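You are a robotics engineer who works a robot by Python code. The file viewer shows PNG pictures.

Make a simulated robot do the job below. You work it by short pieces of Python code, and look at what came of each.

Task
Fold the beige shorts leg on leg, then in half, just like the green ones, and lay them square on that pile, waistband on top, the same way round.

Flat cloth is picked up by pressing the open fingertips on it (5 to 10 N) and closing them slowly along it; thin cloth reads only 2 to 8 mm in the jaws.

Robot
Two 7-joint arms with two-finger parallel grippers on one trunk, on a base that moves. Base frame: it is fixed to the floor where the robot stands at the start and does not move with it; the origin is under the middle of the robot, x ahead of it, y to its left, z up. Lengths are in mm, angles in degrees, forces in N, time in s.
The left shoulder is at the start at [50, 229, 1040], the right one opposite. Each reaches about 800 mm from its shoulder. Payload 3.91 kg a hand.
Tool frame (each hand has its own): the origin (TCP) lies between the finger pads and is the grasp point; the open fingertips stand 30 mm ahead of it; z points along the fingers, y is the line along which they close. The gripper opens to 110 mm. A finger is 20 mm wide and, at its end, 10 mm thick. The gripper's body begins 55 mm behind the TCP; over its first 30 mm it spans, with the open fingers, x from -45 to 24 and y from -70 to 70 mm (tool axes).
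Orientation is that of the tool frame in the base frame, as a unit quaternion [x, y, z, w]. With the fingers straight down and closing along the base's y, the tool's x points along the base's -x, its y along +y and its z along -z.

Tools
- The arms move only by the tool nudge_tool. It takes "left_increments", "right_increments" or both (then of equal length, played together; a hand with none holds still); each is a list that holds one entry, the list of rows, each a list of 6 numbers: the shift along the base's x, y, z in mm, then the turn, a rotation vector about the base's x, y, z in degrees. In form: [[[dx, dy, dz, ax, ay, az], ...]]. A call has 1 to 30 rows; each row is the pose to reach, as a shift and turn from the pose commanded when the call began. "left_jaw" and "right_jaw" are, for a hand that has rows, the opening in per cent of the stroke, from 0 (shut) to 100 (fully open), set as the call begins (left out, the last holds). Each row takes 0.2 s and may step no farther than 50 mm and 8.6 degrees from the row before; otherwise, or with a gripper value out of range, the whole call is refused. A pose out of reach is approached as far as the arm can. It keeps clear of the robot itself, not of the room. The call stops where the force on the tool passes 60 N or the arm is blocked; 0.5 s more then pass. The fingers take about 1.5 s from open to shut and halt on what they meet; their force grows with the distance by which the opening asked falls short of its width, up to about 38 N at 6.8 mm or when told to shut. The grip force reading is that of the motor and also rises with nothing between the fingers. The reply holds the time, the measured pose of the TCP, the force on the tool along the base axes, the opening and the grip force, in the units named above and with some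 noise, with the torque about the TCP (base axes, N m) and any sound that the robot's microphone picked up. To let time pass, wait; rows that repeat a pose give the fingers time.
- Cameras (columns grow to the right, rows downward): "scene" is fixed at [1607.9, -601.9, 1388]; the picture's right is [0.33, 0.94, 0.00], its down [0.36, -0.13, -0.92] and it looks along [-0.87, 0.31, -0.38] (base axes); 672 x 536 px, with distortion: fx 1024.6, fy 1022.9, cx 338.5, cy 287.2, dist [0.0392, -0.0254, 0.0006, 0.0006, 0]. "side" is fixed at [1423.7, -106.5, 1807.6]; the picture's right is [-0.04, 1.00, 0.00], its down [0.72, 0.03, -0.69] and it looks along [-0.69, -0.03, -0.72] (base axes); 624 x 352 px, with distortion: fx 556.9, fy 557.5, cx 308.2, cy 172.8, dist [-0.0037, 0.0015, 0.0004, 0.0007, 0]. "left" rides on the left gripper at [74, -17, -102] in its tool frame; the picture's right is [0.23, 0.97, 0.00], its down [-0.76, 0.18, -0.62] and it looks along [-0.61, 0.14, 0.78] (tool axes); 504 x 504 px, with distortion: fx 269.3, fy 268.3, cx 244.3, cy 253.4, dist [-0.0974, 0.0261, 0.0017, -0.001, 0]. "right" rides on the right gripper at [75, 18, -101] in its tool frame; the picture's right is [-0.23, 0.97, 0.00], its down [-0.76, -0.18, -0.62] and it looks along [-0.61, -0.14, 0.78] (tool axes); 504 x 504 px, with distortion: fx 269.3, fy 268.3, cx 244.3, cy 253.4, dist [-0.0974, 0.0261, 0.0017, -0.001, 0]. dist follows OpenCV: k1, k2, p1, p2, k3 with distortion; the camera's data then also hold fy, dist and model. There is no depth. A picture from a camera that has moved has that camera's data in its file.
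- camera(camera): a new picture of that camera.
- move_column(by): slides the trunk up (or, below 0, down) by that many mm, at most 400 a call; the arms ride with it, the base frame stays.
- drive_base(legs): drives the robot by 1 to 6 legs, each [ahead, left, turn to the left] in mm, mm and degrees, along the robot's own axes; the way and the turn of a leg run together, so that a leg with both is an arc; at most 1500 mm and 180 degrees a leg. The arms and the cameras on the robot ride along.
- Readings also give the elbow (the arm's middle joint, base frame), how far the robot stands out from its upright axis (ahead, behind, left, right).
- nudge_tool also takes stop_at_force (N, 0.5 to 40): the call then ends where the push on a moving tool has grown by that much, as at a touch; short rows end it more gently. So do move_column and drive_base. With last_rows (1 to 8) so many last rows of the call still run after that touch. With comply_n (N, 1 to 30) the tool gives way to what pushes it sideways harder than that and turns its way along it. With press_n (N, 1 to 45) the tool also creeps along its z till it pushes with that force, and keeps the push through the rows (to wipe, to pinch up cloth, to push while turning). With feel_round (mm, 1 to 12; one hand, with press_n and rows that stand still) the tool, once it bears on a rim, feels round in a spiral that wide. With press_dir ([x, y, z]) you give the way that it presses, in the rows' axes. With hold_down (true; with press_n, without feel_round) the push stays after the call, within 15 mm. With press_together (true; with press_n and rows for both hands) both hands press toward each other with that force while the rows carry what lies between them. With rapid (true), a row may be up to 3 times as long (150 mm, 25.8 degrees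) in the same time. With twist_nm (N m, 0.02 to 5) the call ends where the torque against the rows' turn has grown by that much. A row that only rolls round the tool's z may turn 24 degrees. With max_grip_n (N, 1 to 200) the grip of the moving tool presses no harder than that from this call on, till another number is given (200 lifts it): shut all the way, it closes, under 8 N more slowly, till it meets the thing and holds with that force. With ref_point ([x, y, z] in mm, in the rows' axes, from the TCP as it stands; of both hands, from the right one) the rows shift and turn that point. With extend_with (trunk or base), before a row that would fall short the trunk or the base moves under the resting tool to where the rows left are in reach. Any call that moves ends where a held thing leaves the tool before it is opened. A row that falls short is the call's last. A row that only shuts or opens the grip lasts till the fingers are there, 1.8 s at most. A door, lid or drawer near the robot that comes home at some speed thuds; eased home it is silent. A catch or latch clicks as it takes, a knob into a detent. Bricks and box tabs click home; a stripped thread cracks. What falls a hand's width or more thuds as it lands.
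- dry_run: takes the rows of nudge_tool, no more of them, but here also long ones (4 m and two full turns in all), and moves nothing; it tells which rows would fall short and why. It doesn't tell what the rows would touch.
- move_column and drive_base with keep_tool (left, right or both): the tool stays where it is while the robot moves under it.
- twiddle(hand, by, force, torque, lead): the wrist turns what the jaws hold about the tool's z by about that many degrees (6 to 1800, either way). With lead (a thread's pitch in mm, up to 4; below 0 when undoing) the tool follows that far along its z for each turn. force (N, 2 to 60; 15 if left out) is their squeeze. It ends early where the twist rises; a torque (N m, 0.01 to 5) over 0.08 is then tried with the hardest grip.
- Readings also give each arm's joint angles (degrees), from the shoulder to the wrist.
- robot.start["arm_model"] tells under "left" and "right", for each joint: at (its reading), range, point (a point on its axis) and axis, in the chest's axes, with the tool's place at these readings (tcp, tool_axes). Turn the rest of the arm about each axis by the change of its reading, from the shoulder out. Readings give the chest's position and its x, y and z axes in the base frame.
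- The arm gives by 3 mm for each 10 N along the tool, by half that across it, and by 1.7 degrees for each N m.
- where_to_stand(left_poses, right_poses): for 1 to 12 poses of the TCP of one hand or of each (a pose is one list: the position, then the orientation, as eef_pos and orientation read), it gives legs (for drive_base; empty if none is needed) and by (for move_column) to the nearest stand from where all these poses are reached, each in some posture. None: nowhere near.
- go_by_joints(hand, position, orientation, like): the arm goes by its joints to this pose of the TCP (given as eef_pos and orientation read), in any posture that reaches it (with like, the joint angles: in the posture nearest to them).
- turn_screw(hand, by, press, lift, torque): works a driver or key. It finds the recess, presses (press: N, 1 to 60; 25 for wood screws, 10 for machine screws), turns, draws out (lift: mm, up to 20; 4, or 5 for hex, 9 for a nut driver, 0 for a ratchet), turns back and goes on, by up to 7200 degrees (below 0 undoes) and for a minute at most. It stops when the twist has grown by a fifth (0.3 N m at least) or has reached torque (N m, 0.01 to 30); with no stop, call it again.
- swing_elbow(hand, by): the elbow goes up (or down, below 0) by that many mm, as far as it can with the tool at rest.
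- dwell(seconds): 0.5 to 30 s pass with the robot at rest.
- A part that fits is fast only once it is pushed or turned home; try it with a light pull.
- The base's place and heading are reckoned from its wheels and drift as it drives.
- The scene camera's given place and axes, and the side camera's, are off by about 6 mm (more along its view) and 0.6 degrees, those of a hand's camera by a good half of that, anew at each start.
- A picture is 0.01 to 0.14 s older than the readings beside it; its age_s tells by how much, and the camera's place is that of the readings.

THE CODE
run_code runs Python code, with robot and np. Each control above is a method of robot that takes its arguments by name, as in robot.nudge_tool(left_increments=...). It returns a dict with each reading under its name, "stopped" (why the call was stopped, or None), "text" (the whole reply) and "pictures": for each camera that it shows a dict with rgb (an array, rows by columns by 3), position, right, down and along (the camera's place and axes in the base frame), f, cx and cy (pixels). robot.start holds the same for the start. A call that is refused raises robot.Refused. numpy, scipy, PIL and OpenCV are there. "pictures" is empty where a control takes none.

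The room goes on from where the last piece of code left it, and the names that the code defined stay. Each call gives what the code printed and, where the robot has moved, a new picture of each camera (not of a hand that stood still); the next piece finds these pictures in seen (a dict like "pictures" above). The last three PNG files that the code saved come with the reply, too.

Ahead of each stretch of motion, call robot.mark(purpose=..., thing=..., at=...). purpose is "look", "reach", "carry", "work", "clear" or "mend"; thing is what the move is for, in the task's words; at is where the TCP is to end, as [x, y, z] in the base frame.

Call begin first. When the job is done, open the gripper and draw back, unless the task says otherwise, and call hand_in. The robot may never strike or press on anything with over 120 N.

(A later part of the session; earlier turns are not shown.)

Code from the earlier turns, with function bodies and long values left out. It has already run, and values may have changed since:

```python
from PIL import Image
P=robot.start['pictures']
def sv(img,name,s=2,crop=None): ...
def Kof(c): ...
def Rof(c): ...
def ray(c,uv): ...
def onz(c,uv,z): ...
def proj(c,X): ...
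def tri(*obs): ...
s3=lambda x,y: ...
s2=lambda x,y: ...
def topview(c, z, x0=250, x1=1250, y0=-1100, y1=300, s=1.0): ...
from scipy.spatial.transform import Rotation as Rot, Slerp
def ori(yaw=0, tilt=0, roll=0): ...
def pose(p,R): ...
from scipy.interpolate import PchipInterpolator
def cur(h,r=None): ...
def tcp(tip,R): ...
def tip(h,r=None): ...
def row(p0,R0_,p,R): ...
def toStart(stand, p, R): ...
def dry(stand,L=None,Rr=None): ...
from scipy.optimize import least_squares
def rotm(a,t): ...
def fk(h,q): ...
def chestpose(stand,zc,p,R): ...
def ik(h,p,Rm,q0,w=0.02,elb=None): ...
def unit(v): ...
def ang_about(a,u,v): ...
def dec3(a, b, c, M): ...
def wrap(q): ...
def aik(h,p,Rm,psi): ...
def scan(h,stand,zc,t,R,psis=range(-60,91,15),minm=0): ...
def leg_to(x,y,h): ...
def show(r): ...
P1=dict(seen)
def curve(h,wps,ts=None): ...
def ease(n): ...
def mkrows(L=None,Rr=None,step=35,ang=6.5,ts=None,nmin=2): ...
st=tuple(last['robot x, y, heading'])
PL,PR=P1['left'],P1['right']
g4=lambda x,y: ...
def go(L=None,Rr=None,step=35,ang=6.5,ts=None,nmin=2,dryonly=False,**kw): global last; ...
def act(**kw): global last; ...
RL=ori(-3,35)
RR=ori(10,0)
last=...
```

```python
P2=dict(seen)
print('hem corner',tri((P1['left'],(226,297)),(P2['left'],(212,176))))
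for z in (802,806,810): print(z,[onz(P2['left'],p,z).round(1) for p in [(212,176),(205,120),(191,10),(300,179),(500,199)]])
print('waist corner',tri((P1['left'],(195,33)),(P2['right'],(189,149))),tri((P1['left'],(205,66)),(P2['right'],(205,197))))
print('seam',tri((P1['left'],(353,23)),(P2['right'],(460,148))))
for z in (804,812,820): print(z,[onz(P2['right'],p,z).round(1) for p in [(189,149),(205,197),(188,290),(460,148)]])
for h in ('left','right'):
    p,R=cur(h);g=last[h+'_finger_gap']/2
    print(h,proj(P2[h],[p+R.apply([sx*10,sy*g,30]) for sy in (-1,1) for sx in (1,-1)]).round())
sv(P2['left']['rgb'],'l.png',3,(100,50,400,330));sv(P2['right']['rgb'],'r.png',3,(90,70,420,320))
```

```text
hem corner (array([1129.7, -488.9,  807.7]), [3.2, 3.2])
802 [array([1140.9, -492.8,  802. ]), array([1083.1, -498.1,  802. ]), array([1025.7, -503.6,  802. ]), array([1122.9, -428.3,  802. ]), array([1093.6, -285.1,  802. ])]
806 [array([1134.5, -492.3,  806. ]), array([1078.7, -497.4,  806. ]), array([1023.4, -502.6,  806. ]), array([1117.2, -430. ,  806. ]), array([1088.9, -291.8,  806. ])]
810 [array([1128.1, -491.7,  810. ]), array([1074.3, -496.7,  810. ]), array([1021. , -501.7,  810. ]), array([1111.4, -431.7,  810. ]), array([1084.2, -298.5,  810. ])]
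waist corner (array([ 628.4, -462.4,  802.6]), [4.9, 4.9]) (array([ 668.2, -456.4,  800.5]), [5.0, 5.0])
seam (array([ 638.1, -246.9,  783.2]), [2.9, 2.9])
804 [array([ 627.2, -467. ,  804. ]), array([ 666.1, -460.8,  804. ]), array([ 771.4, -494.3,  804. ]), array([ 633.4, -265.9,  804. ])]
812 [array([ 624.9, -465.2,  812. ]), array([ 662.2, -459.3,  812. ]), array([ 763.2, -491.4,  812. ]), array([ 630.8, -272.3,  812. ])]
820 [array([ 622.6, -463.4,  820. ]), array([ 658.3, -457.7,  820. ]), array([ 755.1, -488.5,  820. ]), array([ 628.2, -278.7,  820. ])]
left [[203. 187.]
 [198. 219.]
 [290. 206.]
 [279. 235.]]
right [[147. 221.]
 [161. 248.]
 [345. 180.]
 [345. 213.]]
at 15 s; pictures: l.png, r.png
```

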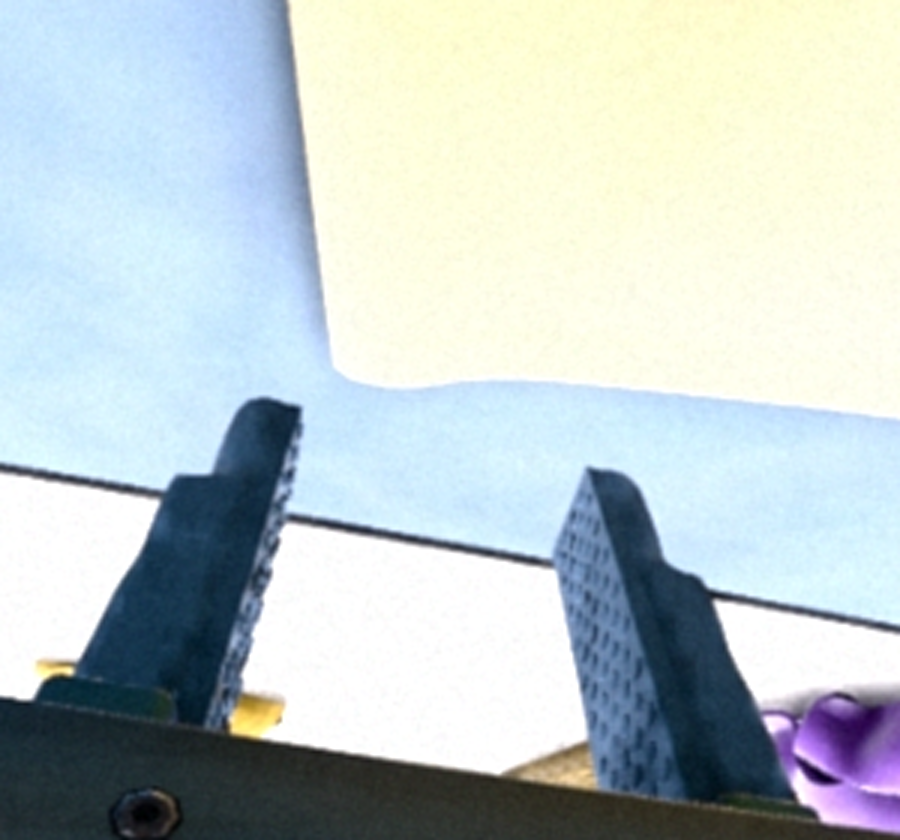

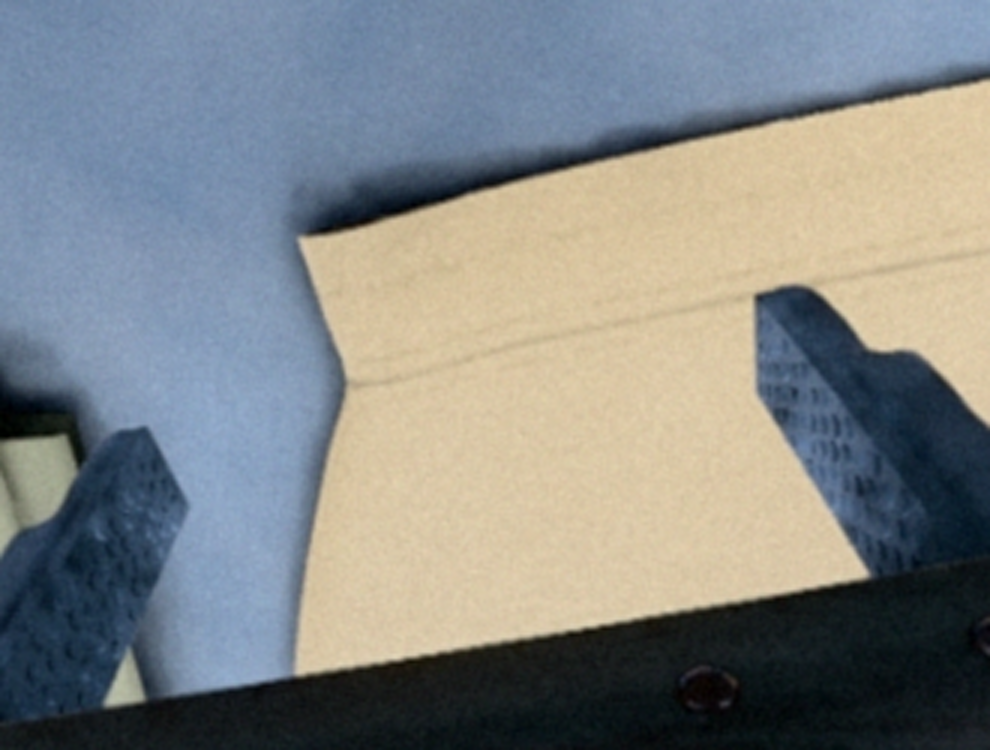

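```python
r3=lambda x,y:(90+(x+.5)/3-.5,70+(y+.5)/3-.5)
l3=lambda x,y:(100+(x+.5)/3-.5,50+(y+.5)/3-.5)
obs={'right':[(P2['right'],cur('right'),55,[(1,-1,r3(147,427)),(-1,-1,r3(187,503)),(1,1,r3(756,295)),(-1,1,r3(757,390))])],
 'left':[(P2['left'],cur('left'),24.3,[(1,-1,l3(302,406)),(1,1,l3(587,467)),(-1,1,l3(553,552))]),
         (P['left'],cur('left',robot.start),55,[(1,-1,s2(279,346)),(-1,-1,s2(279,412)),(1,1,s2(697,436)),(-1,1,s2(667,489))])]}
OFF={}
for h in obs:
    def f(x):
        out=[]
        for c,(p,R),g,pts in obs[h]:
            c2=dict(c);c2['position']=c['position']+R.apply(x[:3])
            for sx,sy,uv in pts: out+=list(proj(c2,p+R.apply([sx*x[4],sy*(g+x[3]),30]))[0]-uv)
        return np.r_[out,x[:3]*0.3,x[3]*0.3,(x[4]-10)*0.5]
    s=least_squares(f,[0,0,0,0,10]);print(h,s.x.round(1),s.fun.round(1));OFF[h]=s.x[:3]
def fix(c,h):
    # camera with its mount corrected
    c2=dict(c);sg=1 if h=='left' else -1
    A=np.array([[0.23*sg,0.97,0],[-0.76,0.18*sg,-0.62],[-0.61,0.14*sg,0.78]])
    c2['position']=np.array(c['position'])+Rof(c).T@(A@OFF[h]);return c2
for z in (804,812,820): print(z,[onz(fix(P2['right'],'right'),p,z).round(1) for p in [(189,149),(205,197),(188,290),(460,148)]])
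for z in (802,806,810): print(z,[onz(fix(P2['left'],'left'),p,z).round(1) for p in [(212,176),(205,120),(191,10),(300,179)]])
```

```text
right [-6.4  2.1 -2.6  1.3  9.2] [-0.1 -0.2  0.2  0.1 -0.1  0.3  0.2  0.  -1.9  0.6 -0.8  0.4 -0.4]
left [-3.5  0.   4.7  1.3  9.6] [-0.5  0.   0.3  0.1  0.4  0.5  0.2  0.4  0.2  0.4 -0.7 -0.9  0.1 -0.5
 -1.   0.   1.4  0.4 -0.2]
804 [array([ 633.8, -464.3,  804. ]), array([ 673.3, -458. ,  804. ]), array([ 780. , -491.9,  804. ]), array([ 640.1, -260.6,  804. ])]
812 [array([ 631.5, -462.5,  812. ]), array([ 669.4, -456.5,  812. ]), array([ 771.8, -489.1,  812. ]), array([ 637.5, -267.1,  812. ])]
820 [array([ 629.2, -460.8,  820. ]), array([ 665.5, -455. ,  820. ]), array([ 763.6, -486.2,  820. ]), array([ 635. , -273.5,  820. ])]
802 [array([1143.5, -492.9,  802. ]), array([1086.5, -498.1,  802. ]), array([1030.1, -503.5,  802. ]), array([1125.8, -429.4,  802. ])]
806 [array([1137.1, -492.3,  806. ]), array([1082.2, -497.4,  806. ]), array([1027.8, -502.5,  806. ]), array([1120. , -431.1,  806. ])]
810 [array([1130.7, -491.8,  810. ]), array([1077.8, -496.6,  810. ]), array([1025.4, -501.6,  810. ]), array([1114.2, -432.8,  810. ])]
at 15 s; pictures: none, as the robot has not moved
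```

```python
robot.mark(purpose='reach',thing='beige shorts, right side corners',at=[647,-429,832])
r=go(L=[([1100,-464,819],RL)],Rr=[([647,-429,815],RR)],step=14,right_jaw=44,nmin=6)
robot.mark(purpose='work',thing='beige shorts, pinch up the right side corners',at=[647,-429,832])
Z=[[0,0,0,0,0,0]]
r=act(left_increments=[Z*3],right_increments=[Z*3],press_n=7,press_dir=[0,0,-1])
```

```text
stopped: None t 16.5 base [393.8, -309.7, -19.4] chest z 1040.6
  left tip [1100.2 -464.1  818.9] F [0.5, 0.4, 0.0] gap 48.6 gf 0.1 q [99.7, -0.2, -127.2, 45.5, -89.9, 54.9, -110.7]
  right tip [ 646.9 -429.2  814.4] F [0.2, 0.2, -0.2] gap 48.6 gf 0.0 q [98.1, 20.3, -98.2, 127.6, -87.1, 81.2, -102.6]
   ["left joints allow a turn about the tool's z of: [60.0, -280.0]", "right joints allow a turn about the tool's z of: [270.0, -70.0]", 'stops so far: 1']
stopped: None t 17.5 base [393.8, -309.7, -19.4] chest z 1040.6
  left tip [1100.4 -463.9  809.8] F [0.7, 0.5, 0.5] gap 48.6 gf 0.1 q [98.7, -0.5, -127.5, 45.0, -90.4, 54.2, -110.4]
  right tip [ 646.9 -429.5  807.9] F [0.2, -0.1, 0.1] gap 48.6 gf 0.1 q [97.4, 20.2, -99.0, 127.5, -88.3, 80.8, -102.5]
   ["left joints allow a turn about the tool's z of: [60.0, -280.0]", "right joints allow a turn about the tool's z of: [270.0, -70.0]", 'stops so far: 1']
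at 17 s; pictures: scene, right, left, side
```

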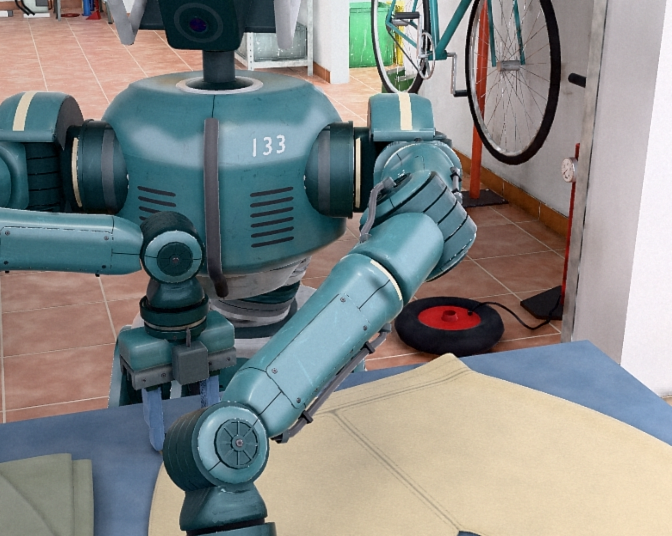

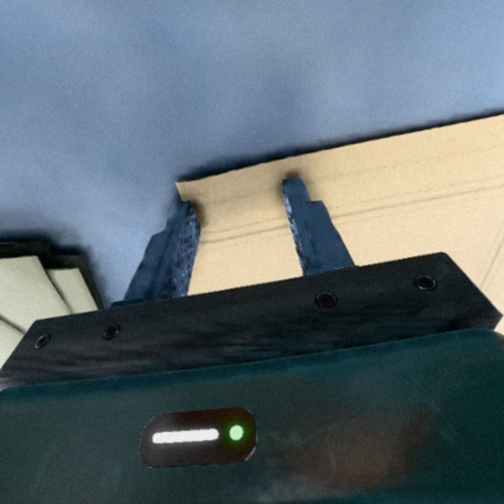

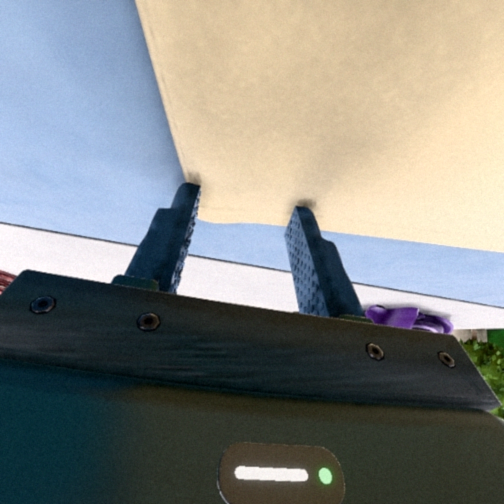

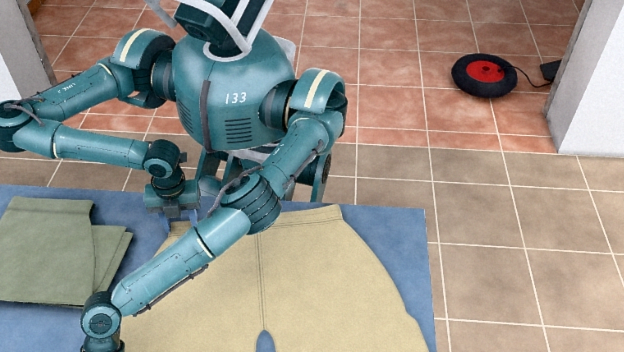

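```python
r=act(left_increments=[Z*7],right_increments=[Z*7],press_n=7,press_dir=[0,0,-1])
print(last['left_ft_torque'],last['right_ft_torque'])
```

```text
stopped: None t 19.0 base [393.8, -309.7, -19.4] chest z 1040.4
  left tip [1100.6 -464.   809.1] F [0.2, 1.0, 6.3] gap 48.6 gf 0.0 q [98.5, -0.6, -127.7, 44.9, -90.8, 54.1, -110.1]
  right tip [ 647.1 -429.   804.5] F [0.3, -1.3, 7.4] gap 48.3 gf 0.1 q [97.0, 20.2, -99.4, 127.6, -89.3, 80.5, -102.6]
   ["left joints allow a turn about the tool's z of: [60.0, -280.0]", "right joints allow a turn about the tool's z of: [270.0, -70.0]", 'stops so far: 1']
[0.05, 0.03, -0.02] [0.01, 0.03, -0.05]
at 19 s; pictures: scene, right, side
```

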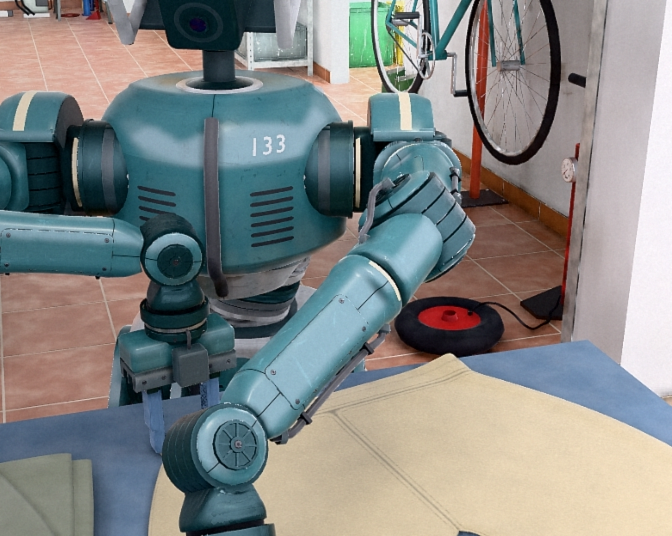

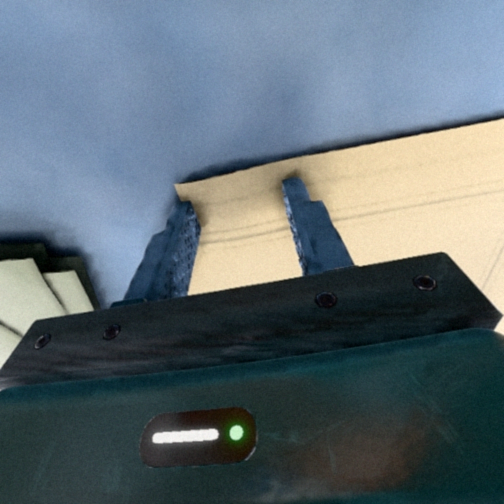

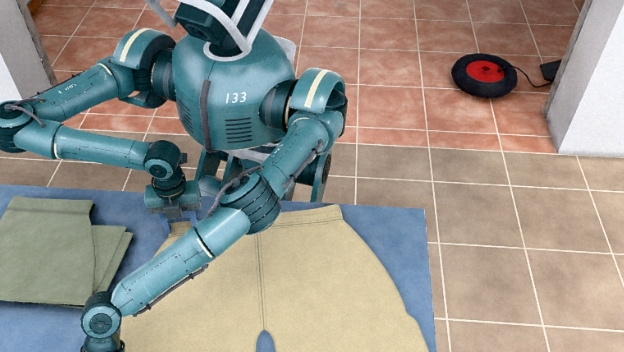

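```python
r=act(left_increments=[Z*7],right_increments=[Z*7],press_n=7,press_dir=[0,0,-1],left_jaw=0,right_jaw=0)
```

```text
stopped: None t 25.4 base [393.8, -309.7, -19.4] chest z 1040.4
  left tip [1099.9 -465.3  809.1] F [0.0, -1.7, 6.4] gap 2.9 gf 4.6 q [98.7, -0.1, -127.5, 45.8, -91.1, 53.3, -109.4]
  right tip [ 647.4 -428.5  804.8] F [0.4, 0.8, 9.5] gap 5.8 gf 26.4 q [96.8, 20.3, -99.3, 127.4, -89.1, 80.4, -103.0]
   ["left joints allow a turn about the tool's z of: [60.0, -280.0]", "right joints allow a turn about the tool's z of: [270.0, -70.0]", 'stops so far: 1']
at 25 s; pictures: scene, right, left, side
```

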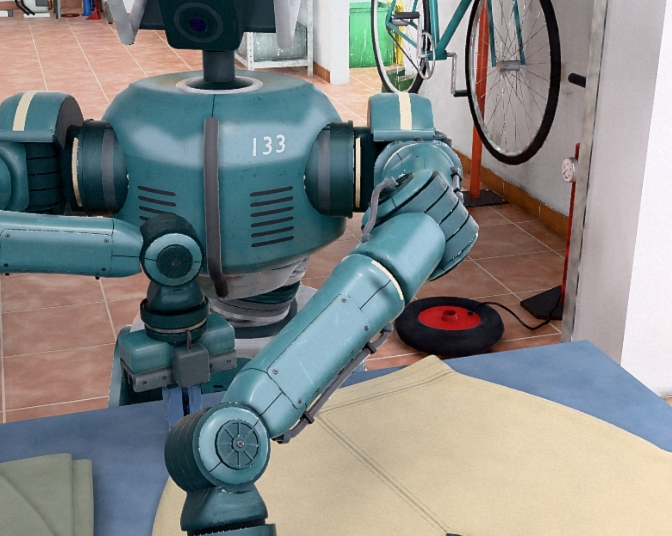

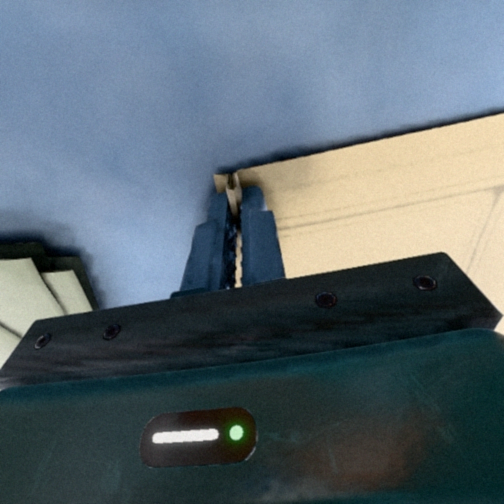

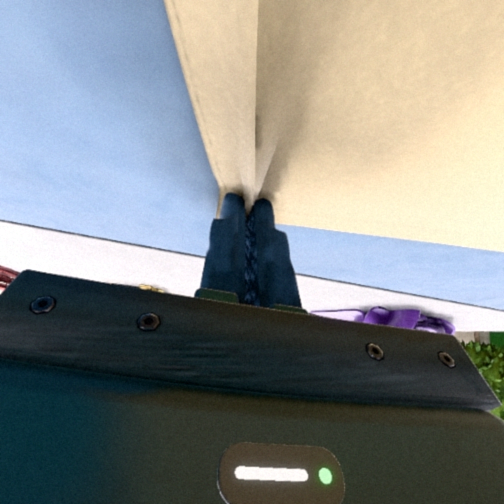

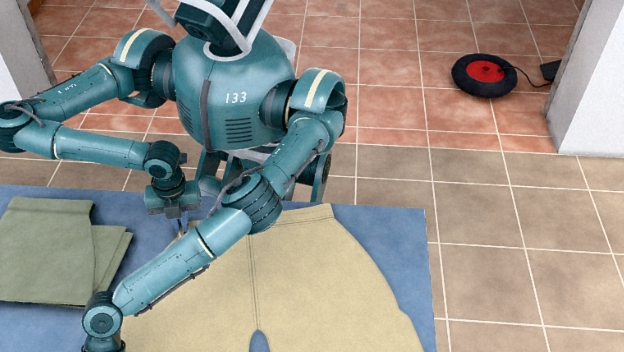

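```python
P3=dict(seen)
r=robot.camera(camera='left');print(r['text'])
sv(P3['left']['rgb'],'l.png',5,(160,100,340,280));sv(P3['right']['rgb'],'r.png',6,(170,130,330,270))
Image.fromarray(topview(P3['side'],803,500,1000,-650,200,1.8)).save('t1.png')
```

```text
taken
at 25 s; pictures: l.png, r.png, t1.png
```

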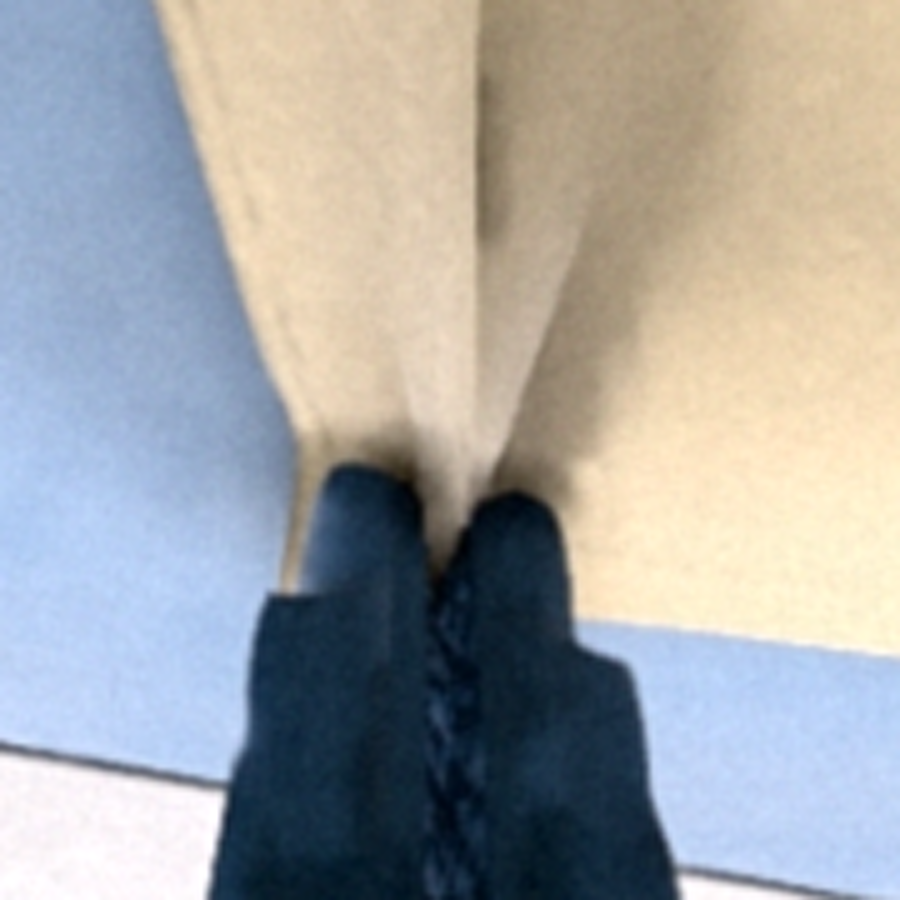

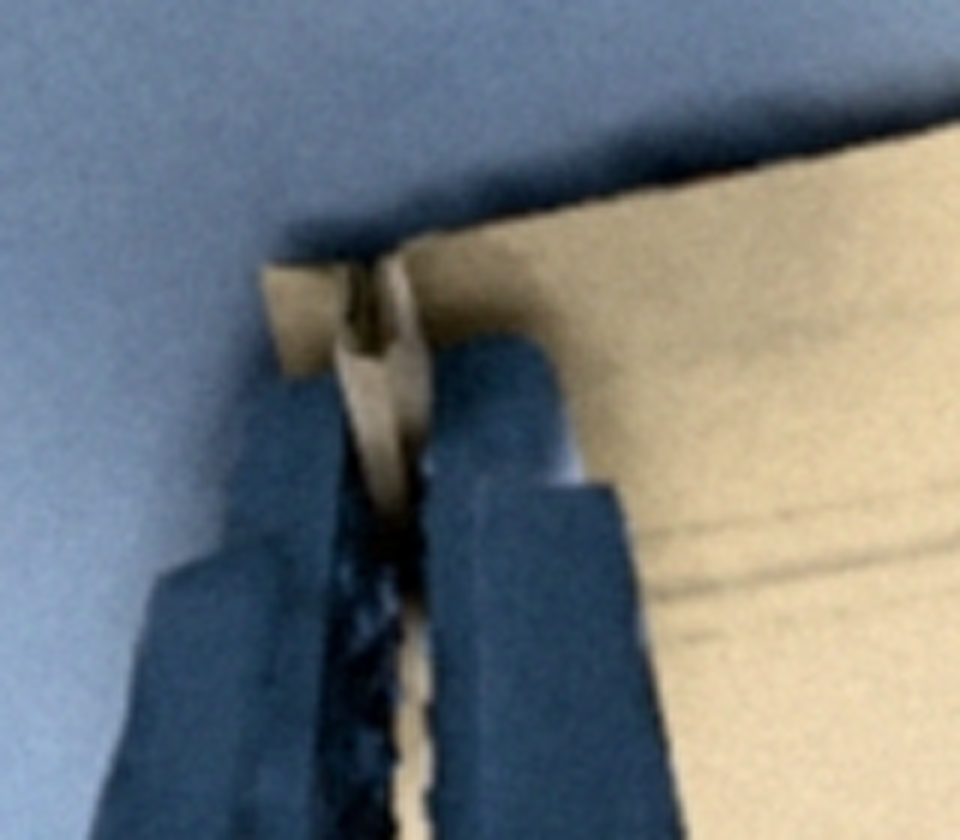

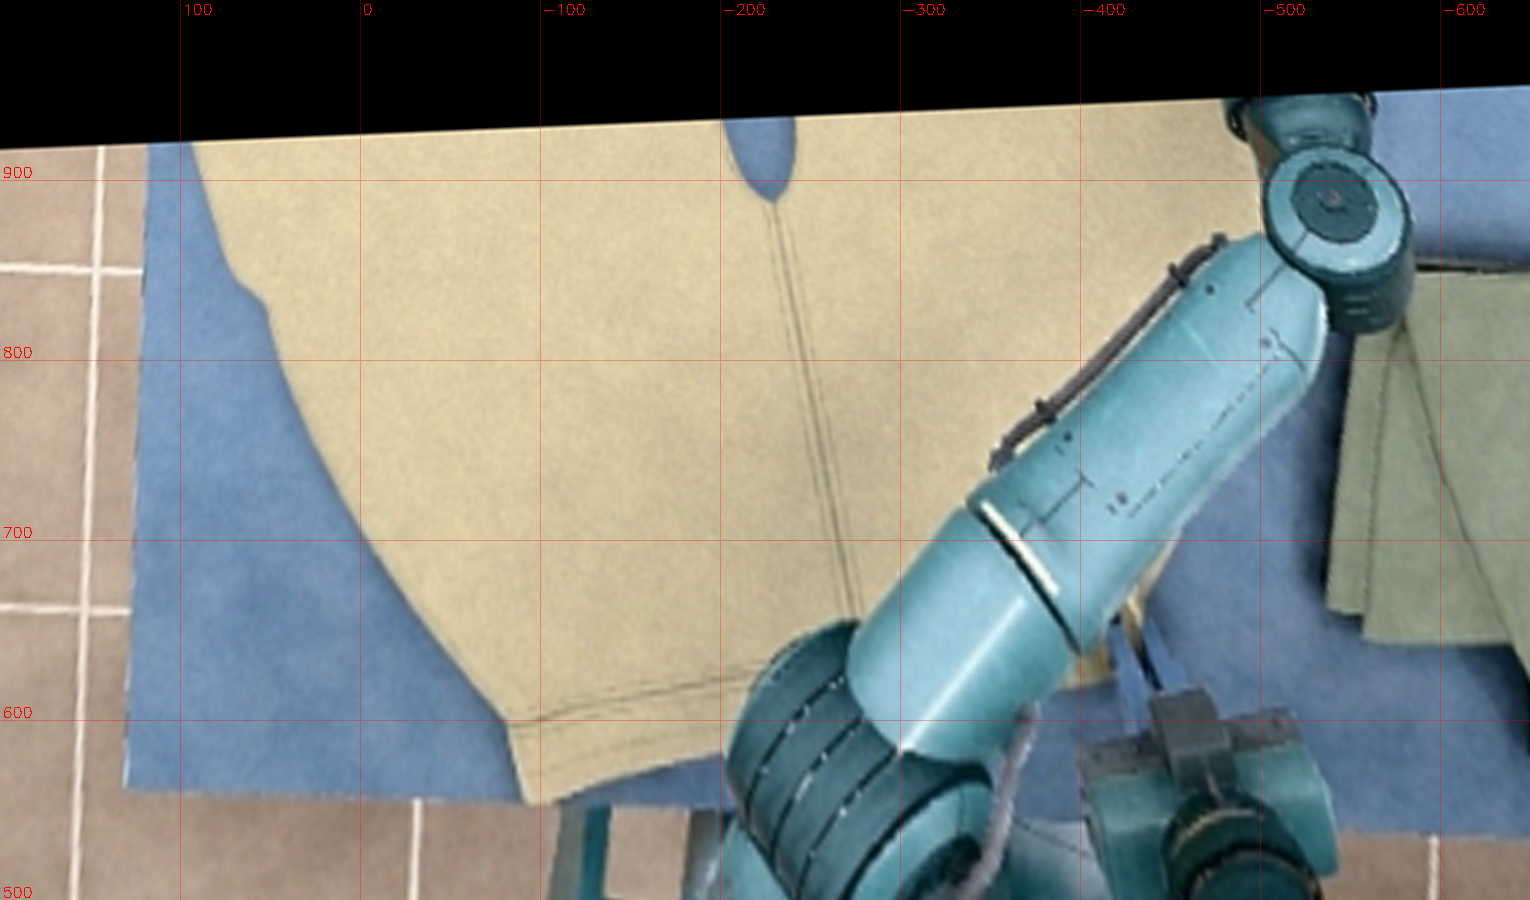

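```python
C0=np.array([887,-229.]);A0=10.5
U=np.array([np.cos(np.radians(A0)),np.sin(np.radians(A0))]);V=np.array([-U[1],U[0]])
def W(u,v,z): return np.r_[C0+u*U+v*V,z]
def uv(p): d=np.array(p[:2])-C0;return np.array([d@U,d@V,p[2]]).round(1)
print(uv(tip('left')),uv(tip('right')))
def ride(p,st0,st1,s):
    x0,y0,h0=st0;x1,y1,h1=st1;th=np.radians(h1-h0)
    Rm=lambda a:np.array([[np.cos(a),-np.sin(a)],[np.sin(a),np.cos(a)]])
    c=np.linalg.solve(np.eye(2)-Rm(th),np.array([x1,y1])-Rm(th)@[x0,y0])
    return np.r_[c+Rm(th*s)@(np.array(p[:2])-c),p[2]]
S2_=(345,-150,0)
nL=W(159,-197,968);nR=W(-270,-123,874)
for s in (0,.25,.5,.75,1): print(s,uv(ride(nL,st,S2_,s)),uv(ride(nR,st,S2_,s)))
print(np.linalg.norm(nL-nR),np.linalg.norm(tip('left')-tip('right')))
def clear(R,h):
    sg=-1 if h=='left' else 1
    pts=[[x,y,z] for x in (-45,24) for y in (-70,70) for z in (-55,-85)]+[[x,17*sg+y,z] for x in (60,98) for y in (-25,25) for z in (-85,-120)]+[[x,y,30] for x in (-10,10) for y in (-12,12)]
    zs=R.apply(np.array(pts)-[0,0,30])[:,2];return zs[:8].min().round(),zs[8:16].min().round(),zs[16:].min().round()
for ro in (-30,-40,-50,-60): print(ro,clear(ori(24,35,ro),'left'),clear(ori(10,0,ro),'right'))
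scan('right',S2_,1040,W(-272,146,822),ori(11,-5,-40),range(-30,61,15))
scan('left',S2_,1040,W(167,262,825),ori(24,35,-45),range(-30,61,30))
```

```text
[ 166.2 -271.1  809.1] [-271.9 -152.5  804.8]
0 [ 159. -197.  968.] [-270. -123.  874.]
0.25 [174.8 -98.6 968. ] [-259.   -61.2  874. ]
0.5 [1.821e+02 7.000e-01 9.680e+02] [-253.2    1.4  874. ]
0.75 [181.1 100.3 968. ] [-252.7   64.2  874. ]
1 [171.7 199.5 968. ] [-257.6  126.8  874. ]
445.36838684396986 453.9667170290418
-30 (np.float64(13.0), np.float64(29.0), np.float64(-11.0)) (np.float64(39.0), np.float64(79.0), np.float64(-6.0))
-40 (np.float64(-2.0), np.float64(24.0), np.float64(-12.0)) (np.float64(20.0), np.float64(61.0), np.float64(-8.0))
-50 (np.float64(-18.0), np.float64(18.0), np.float64(-13.0)) (np.float64(1.0), np.float64(42.0), np.float64(-9.0))
-60 (np.float64(-33.0), np.float64(12.0), np.float64(-13.0)) (np.float64(-18.0), np.float64(21.0), np.float64(-10.0))
right tcp in chest [ 247.   34. -195.] wrist [240. 157. -50.]
    15 [  97  -18 -103   97  -71  112  -75] 3 [ 338. -116.   30.]
    15 [  97  -18 -103   97  109 -112  105] 3 [ 338. -116.   30.]
    30 [ 108  -21 -109   97  -63  102  -79] 2 [ 321. -101.   81.]
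    30 [ 108  -21 -109   97  117 -102  101] 2 [ 321. -101.   81.]
left tcp in chest [ 636.  218. -198.] wrist [491. 274. -88.]
    -30 [  49   42  -46   92 -134   50 -103] 30 [ 239.  427. -146.]
    -30 [ 49  42 -46  92  46 -50  77] 52 [ 239.  427. -146.]
    0 [  77   51  -88   92 -129   34  -81] 35 [256. 457. -45.]
    0 [ 77  51 -88  92  51 -34  99] 52 [256. 457. -45.]
    30 [ 107   43 -131   92 -142   17  -44] 16 [279. 431.  56.]
    30 [ 107   43 -131   92   38  -17  136] 16 [279. 431.  56.]
at 25 s; pictures: none, as the robot has not moved
```

```python
robot.mark(purpose='work',thing='beige shorts, fold the right leg onto the left',at=tcp(W(160,-197,968),ori(1,35)).tolist())
r=go(L=[(W(164,-252,875),ori(-1,35)),(W(160,-197,968),ori(1,35))],Rr=[(W(-271,-143,838),ori(7,0)),(W(-270,-123,874),ori(1,0))],ts=[0,.42,1],step=22)
```

```text
stopped: None t 28.1 base [393.8, -309.7, -19.4] chest z 1040.0
  left tip [1080.2 -392.5  963.3] F [0.2, 0.5, -0.4] gap 2.6 gf 4.4 q [117.2, 14.9, -119.4, 65.6, -89.9, 68.7, -109.8]
  right tip [ 643.  -400.5  870.2] F [0.8, -0.2, -0.7] gap 5.4 gf 25.4 q [103.5, 15.3, -90.3, 125.1, -77.5, 85.3, -91.0]
   ["left joints allow a turn about the tool's z of: [60.0, -280.0]", "right joints allow a turn about the tool's z of: [310.0, -80.0]", 'stops so far: 1']
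at 28 s; pictures: scene, right, left, side
```

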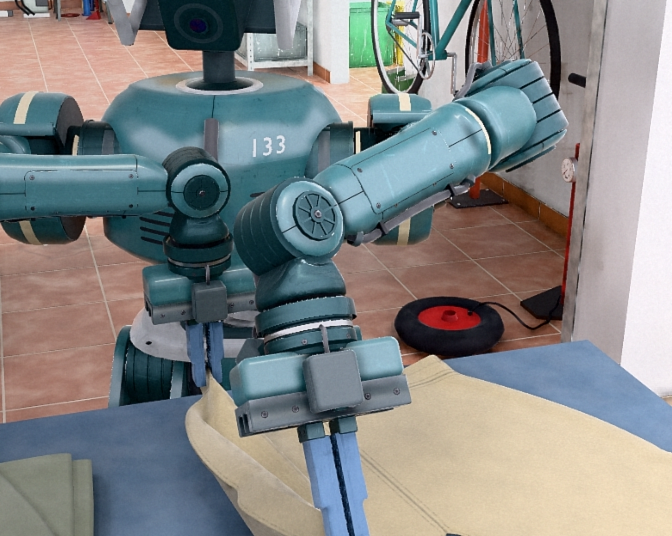

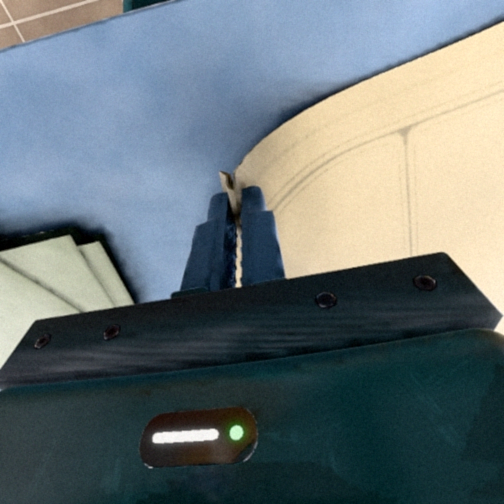

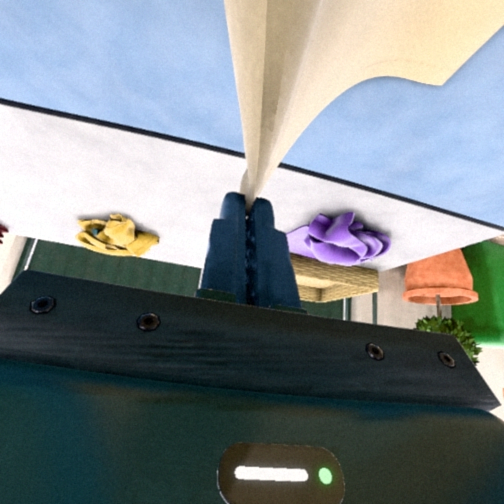

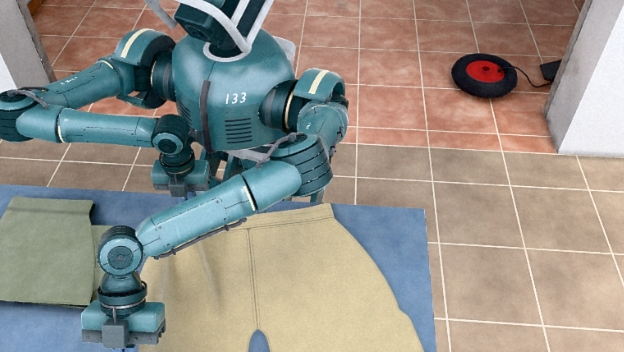

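```python
P4=dict(seen)
sv(P4['scene']['rgb'],'a.png',3,(130,300,560,536));sv(P4['side']['rgb'],'b.png',4,(60,170,450,352))
```

```text
at 28 s; pictures: a.png, b.png
```

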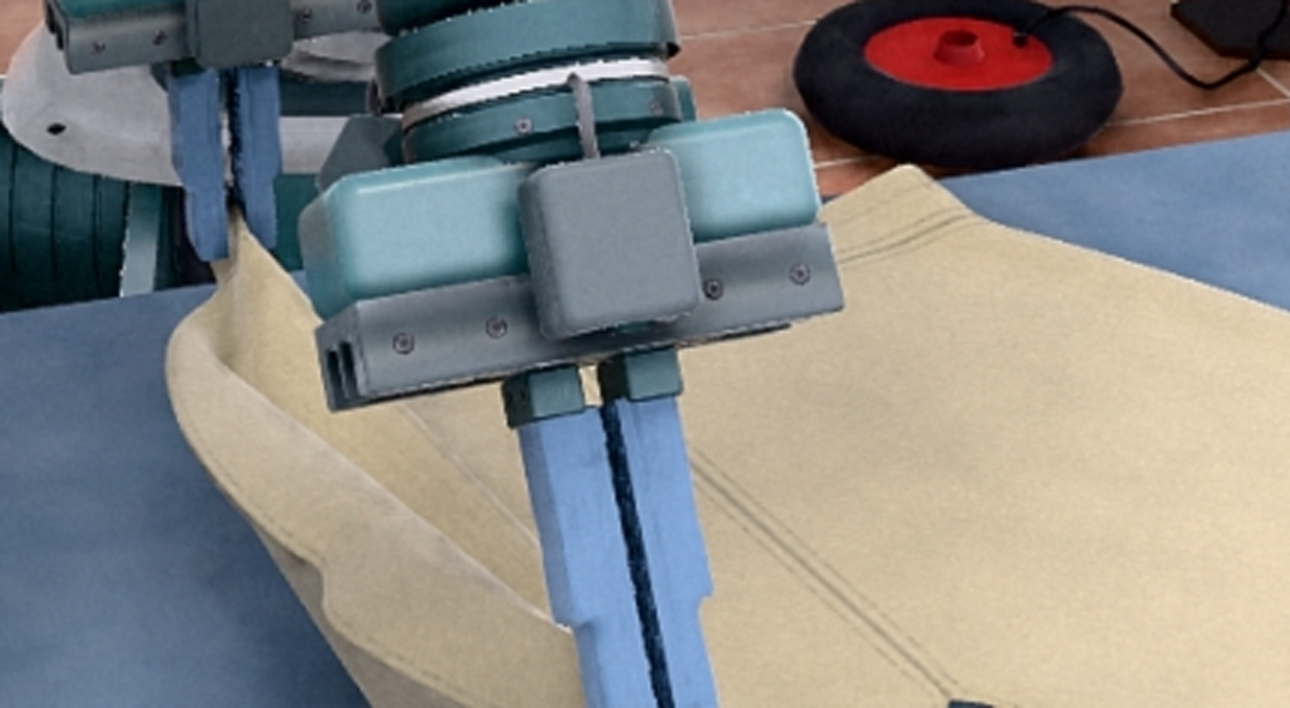

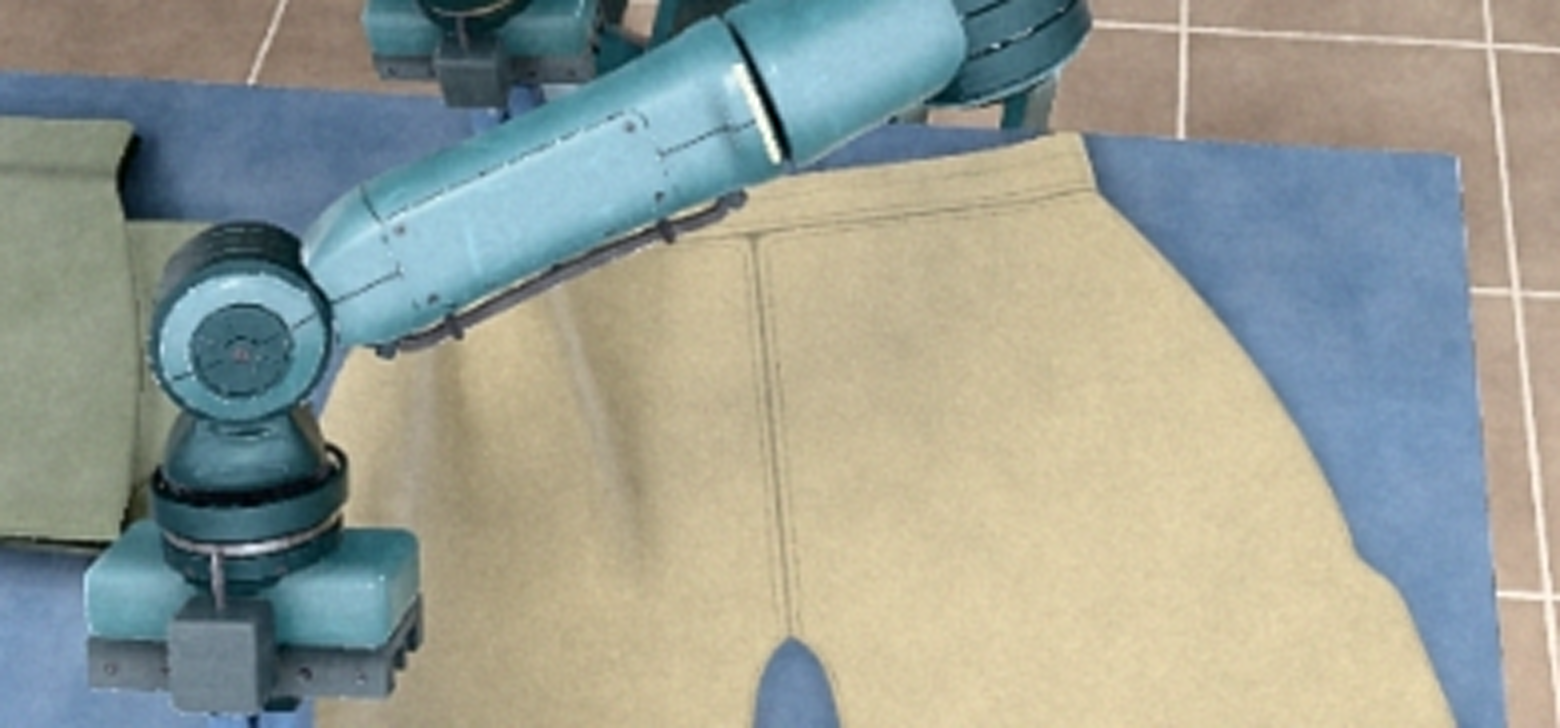

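```python
print(uv(ride(tip('left'),st,S2_,1)),uv(ride(tip('right'),st,S2_,1)))
lg=leg_to(*S2_);print(lg)
robot.mark(purpose='work',thing='beige shorts, fold the right leg onto the left',at=tcp(ride(tip('left'),st,S2_,1),ori(20,35)).tolist())
r=robot.drive_base(legs=[lg]);last={**last,**r};show(last);print(r['text'].split('\n')[-3:])
print(uv(tip('left')),uv(tip('right')))
```

```text
[172.4 200.9 963.3] [-258.3  125.3  870.2]
[-75.36960132021184, 149.90964145185208, 19.4]
stopped: None t 30.6 base [340.2, -150.5, -0.1] chest z 1040.0
  left tip [1022.    -5.4  963.8] F [0.3, 0.0, -0.2] gap 2.6 gf 4.2 q [117.2, 14.8, -119.3, 65.6, -89.9, 68.7, -109.8]
  right tip [ 611.6 -156.1  870.3] F [0.4, -0.5, -0.6] gap 5.4 gf 24.6 q [103.5, 15.3, -90.3, 125.0, -77.5, 85.3, -90.8]
['chest position: [345.1, -153.3, 1040.0]', 'chest axes: [[1.0, -0.0016, 0.0], [0.0016, 1.0, 0.0004], [0.0, -0.0004, 1.0]]', 'stops so far: 1']
[173.5 195.3 963.8] [-257.5  121.9  870.3]
at 31 s; pictures: scene, right, left, side
```

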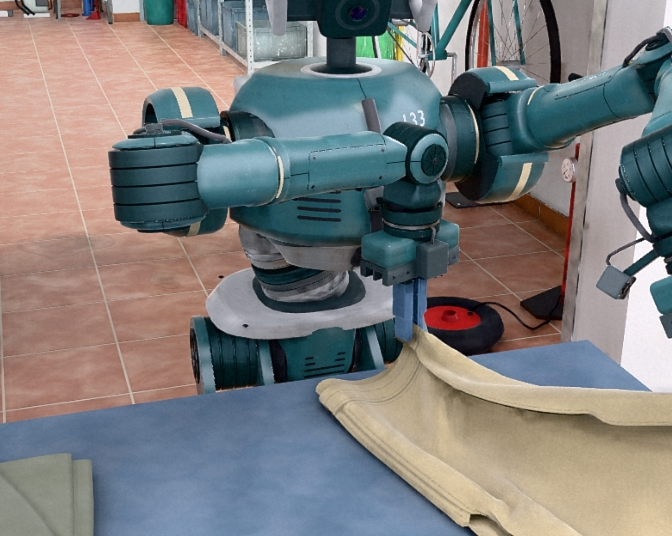

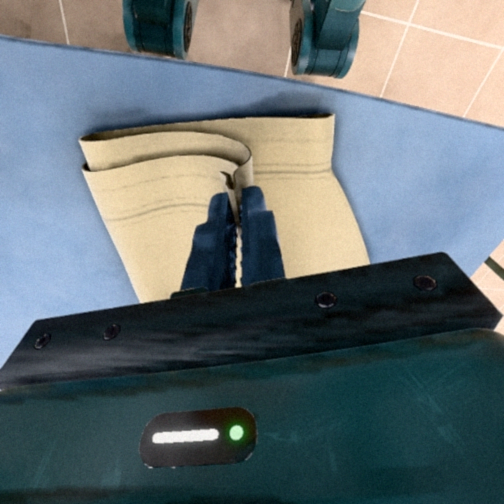

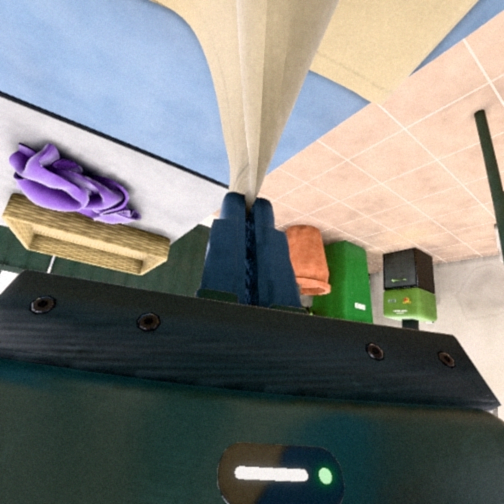

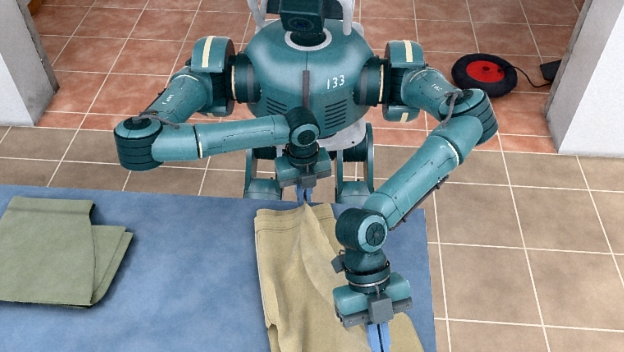

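```python
P5=dict(seen)
sv(P5['scene']['rgb'],'a.png',4,(300,300,672,536));sv(P5['right']['rgb'],'r.png',4,(60,80,400,310));sv(P5['side']['rgb'],'b.png',6,(235,180,450,352))
cl,cr=fix(P5['left'],'left'),fix(P5['right'],'right')
print('left hem corner',[uv(onz(cl,(379,103),z)) for z in (803,808)],onz(cl,(379,103),804), 'hem pt',uv(onz(cl,(312,70),804)))
print('left waist corner',[uv(onz(cr,(334,114),z)) for z in (805,815)],[uv(onz(cr,(332,170),z)) for z in (805,815)])
print('fold',[uv(onz(cr,(80,139),z)) for z in (810,820)],[uv(onz(cr,(83,171),z)) for z in (810,820)])
print('table edge',[onz(cr,p,800).round() for p in [(0,40),(250,75),(500,128)]])
```

```text
left hem corner [array([190.1, 318.9, 803. ]), array([187. , 315.3, 808. ])] [1015.3633248   118.35393361  804.        ] hem pt [190.8 243.7 804. ]
left waist corner [array([-289.1,  188.8,  805. ]), array([-291.1,  185.8,  815. ])] [array([-248.6,  192. ,  805. ]), array([-252.6,  188.9,  815. ])]
fold [array([-286.8,   10.5,  810. ]), array([-289. ,   16.7,  820. ])] [array([-263.4,    2.8,  810. ]), array([-266.8,    9.4,  820. ])]
table edge [array([ 549., -313.,  800.]), array([ 553., -156.,  800.]), array([558.,  34., 800.])]
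at 31 s; pictures: a.png, r.png, b.png
```

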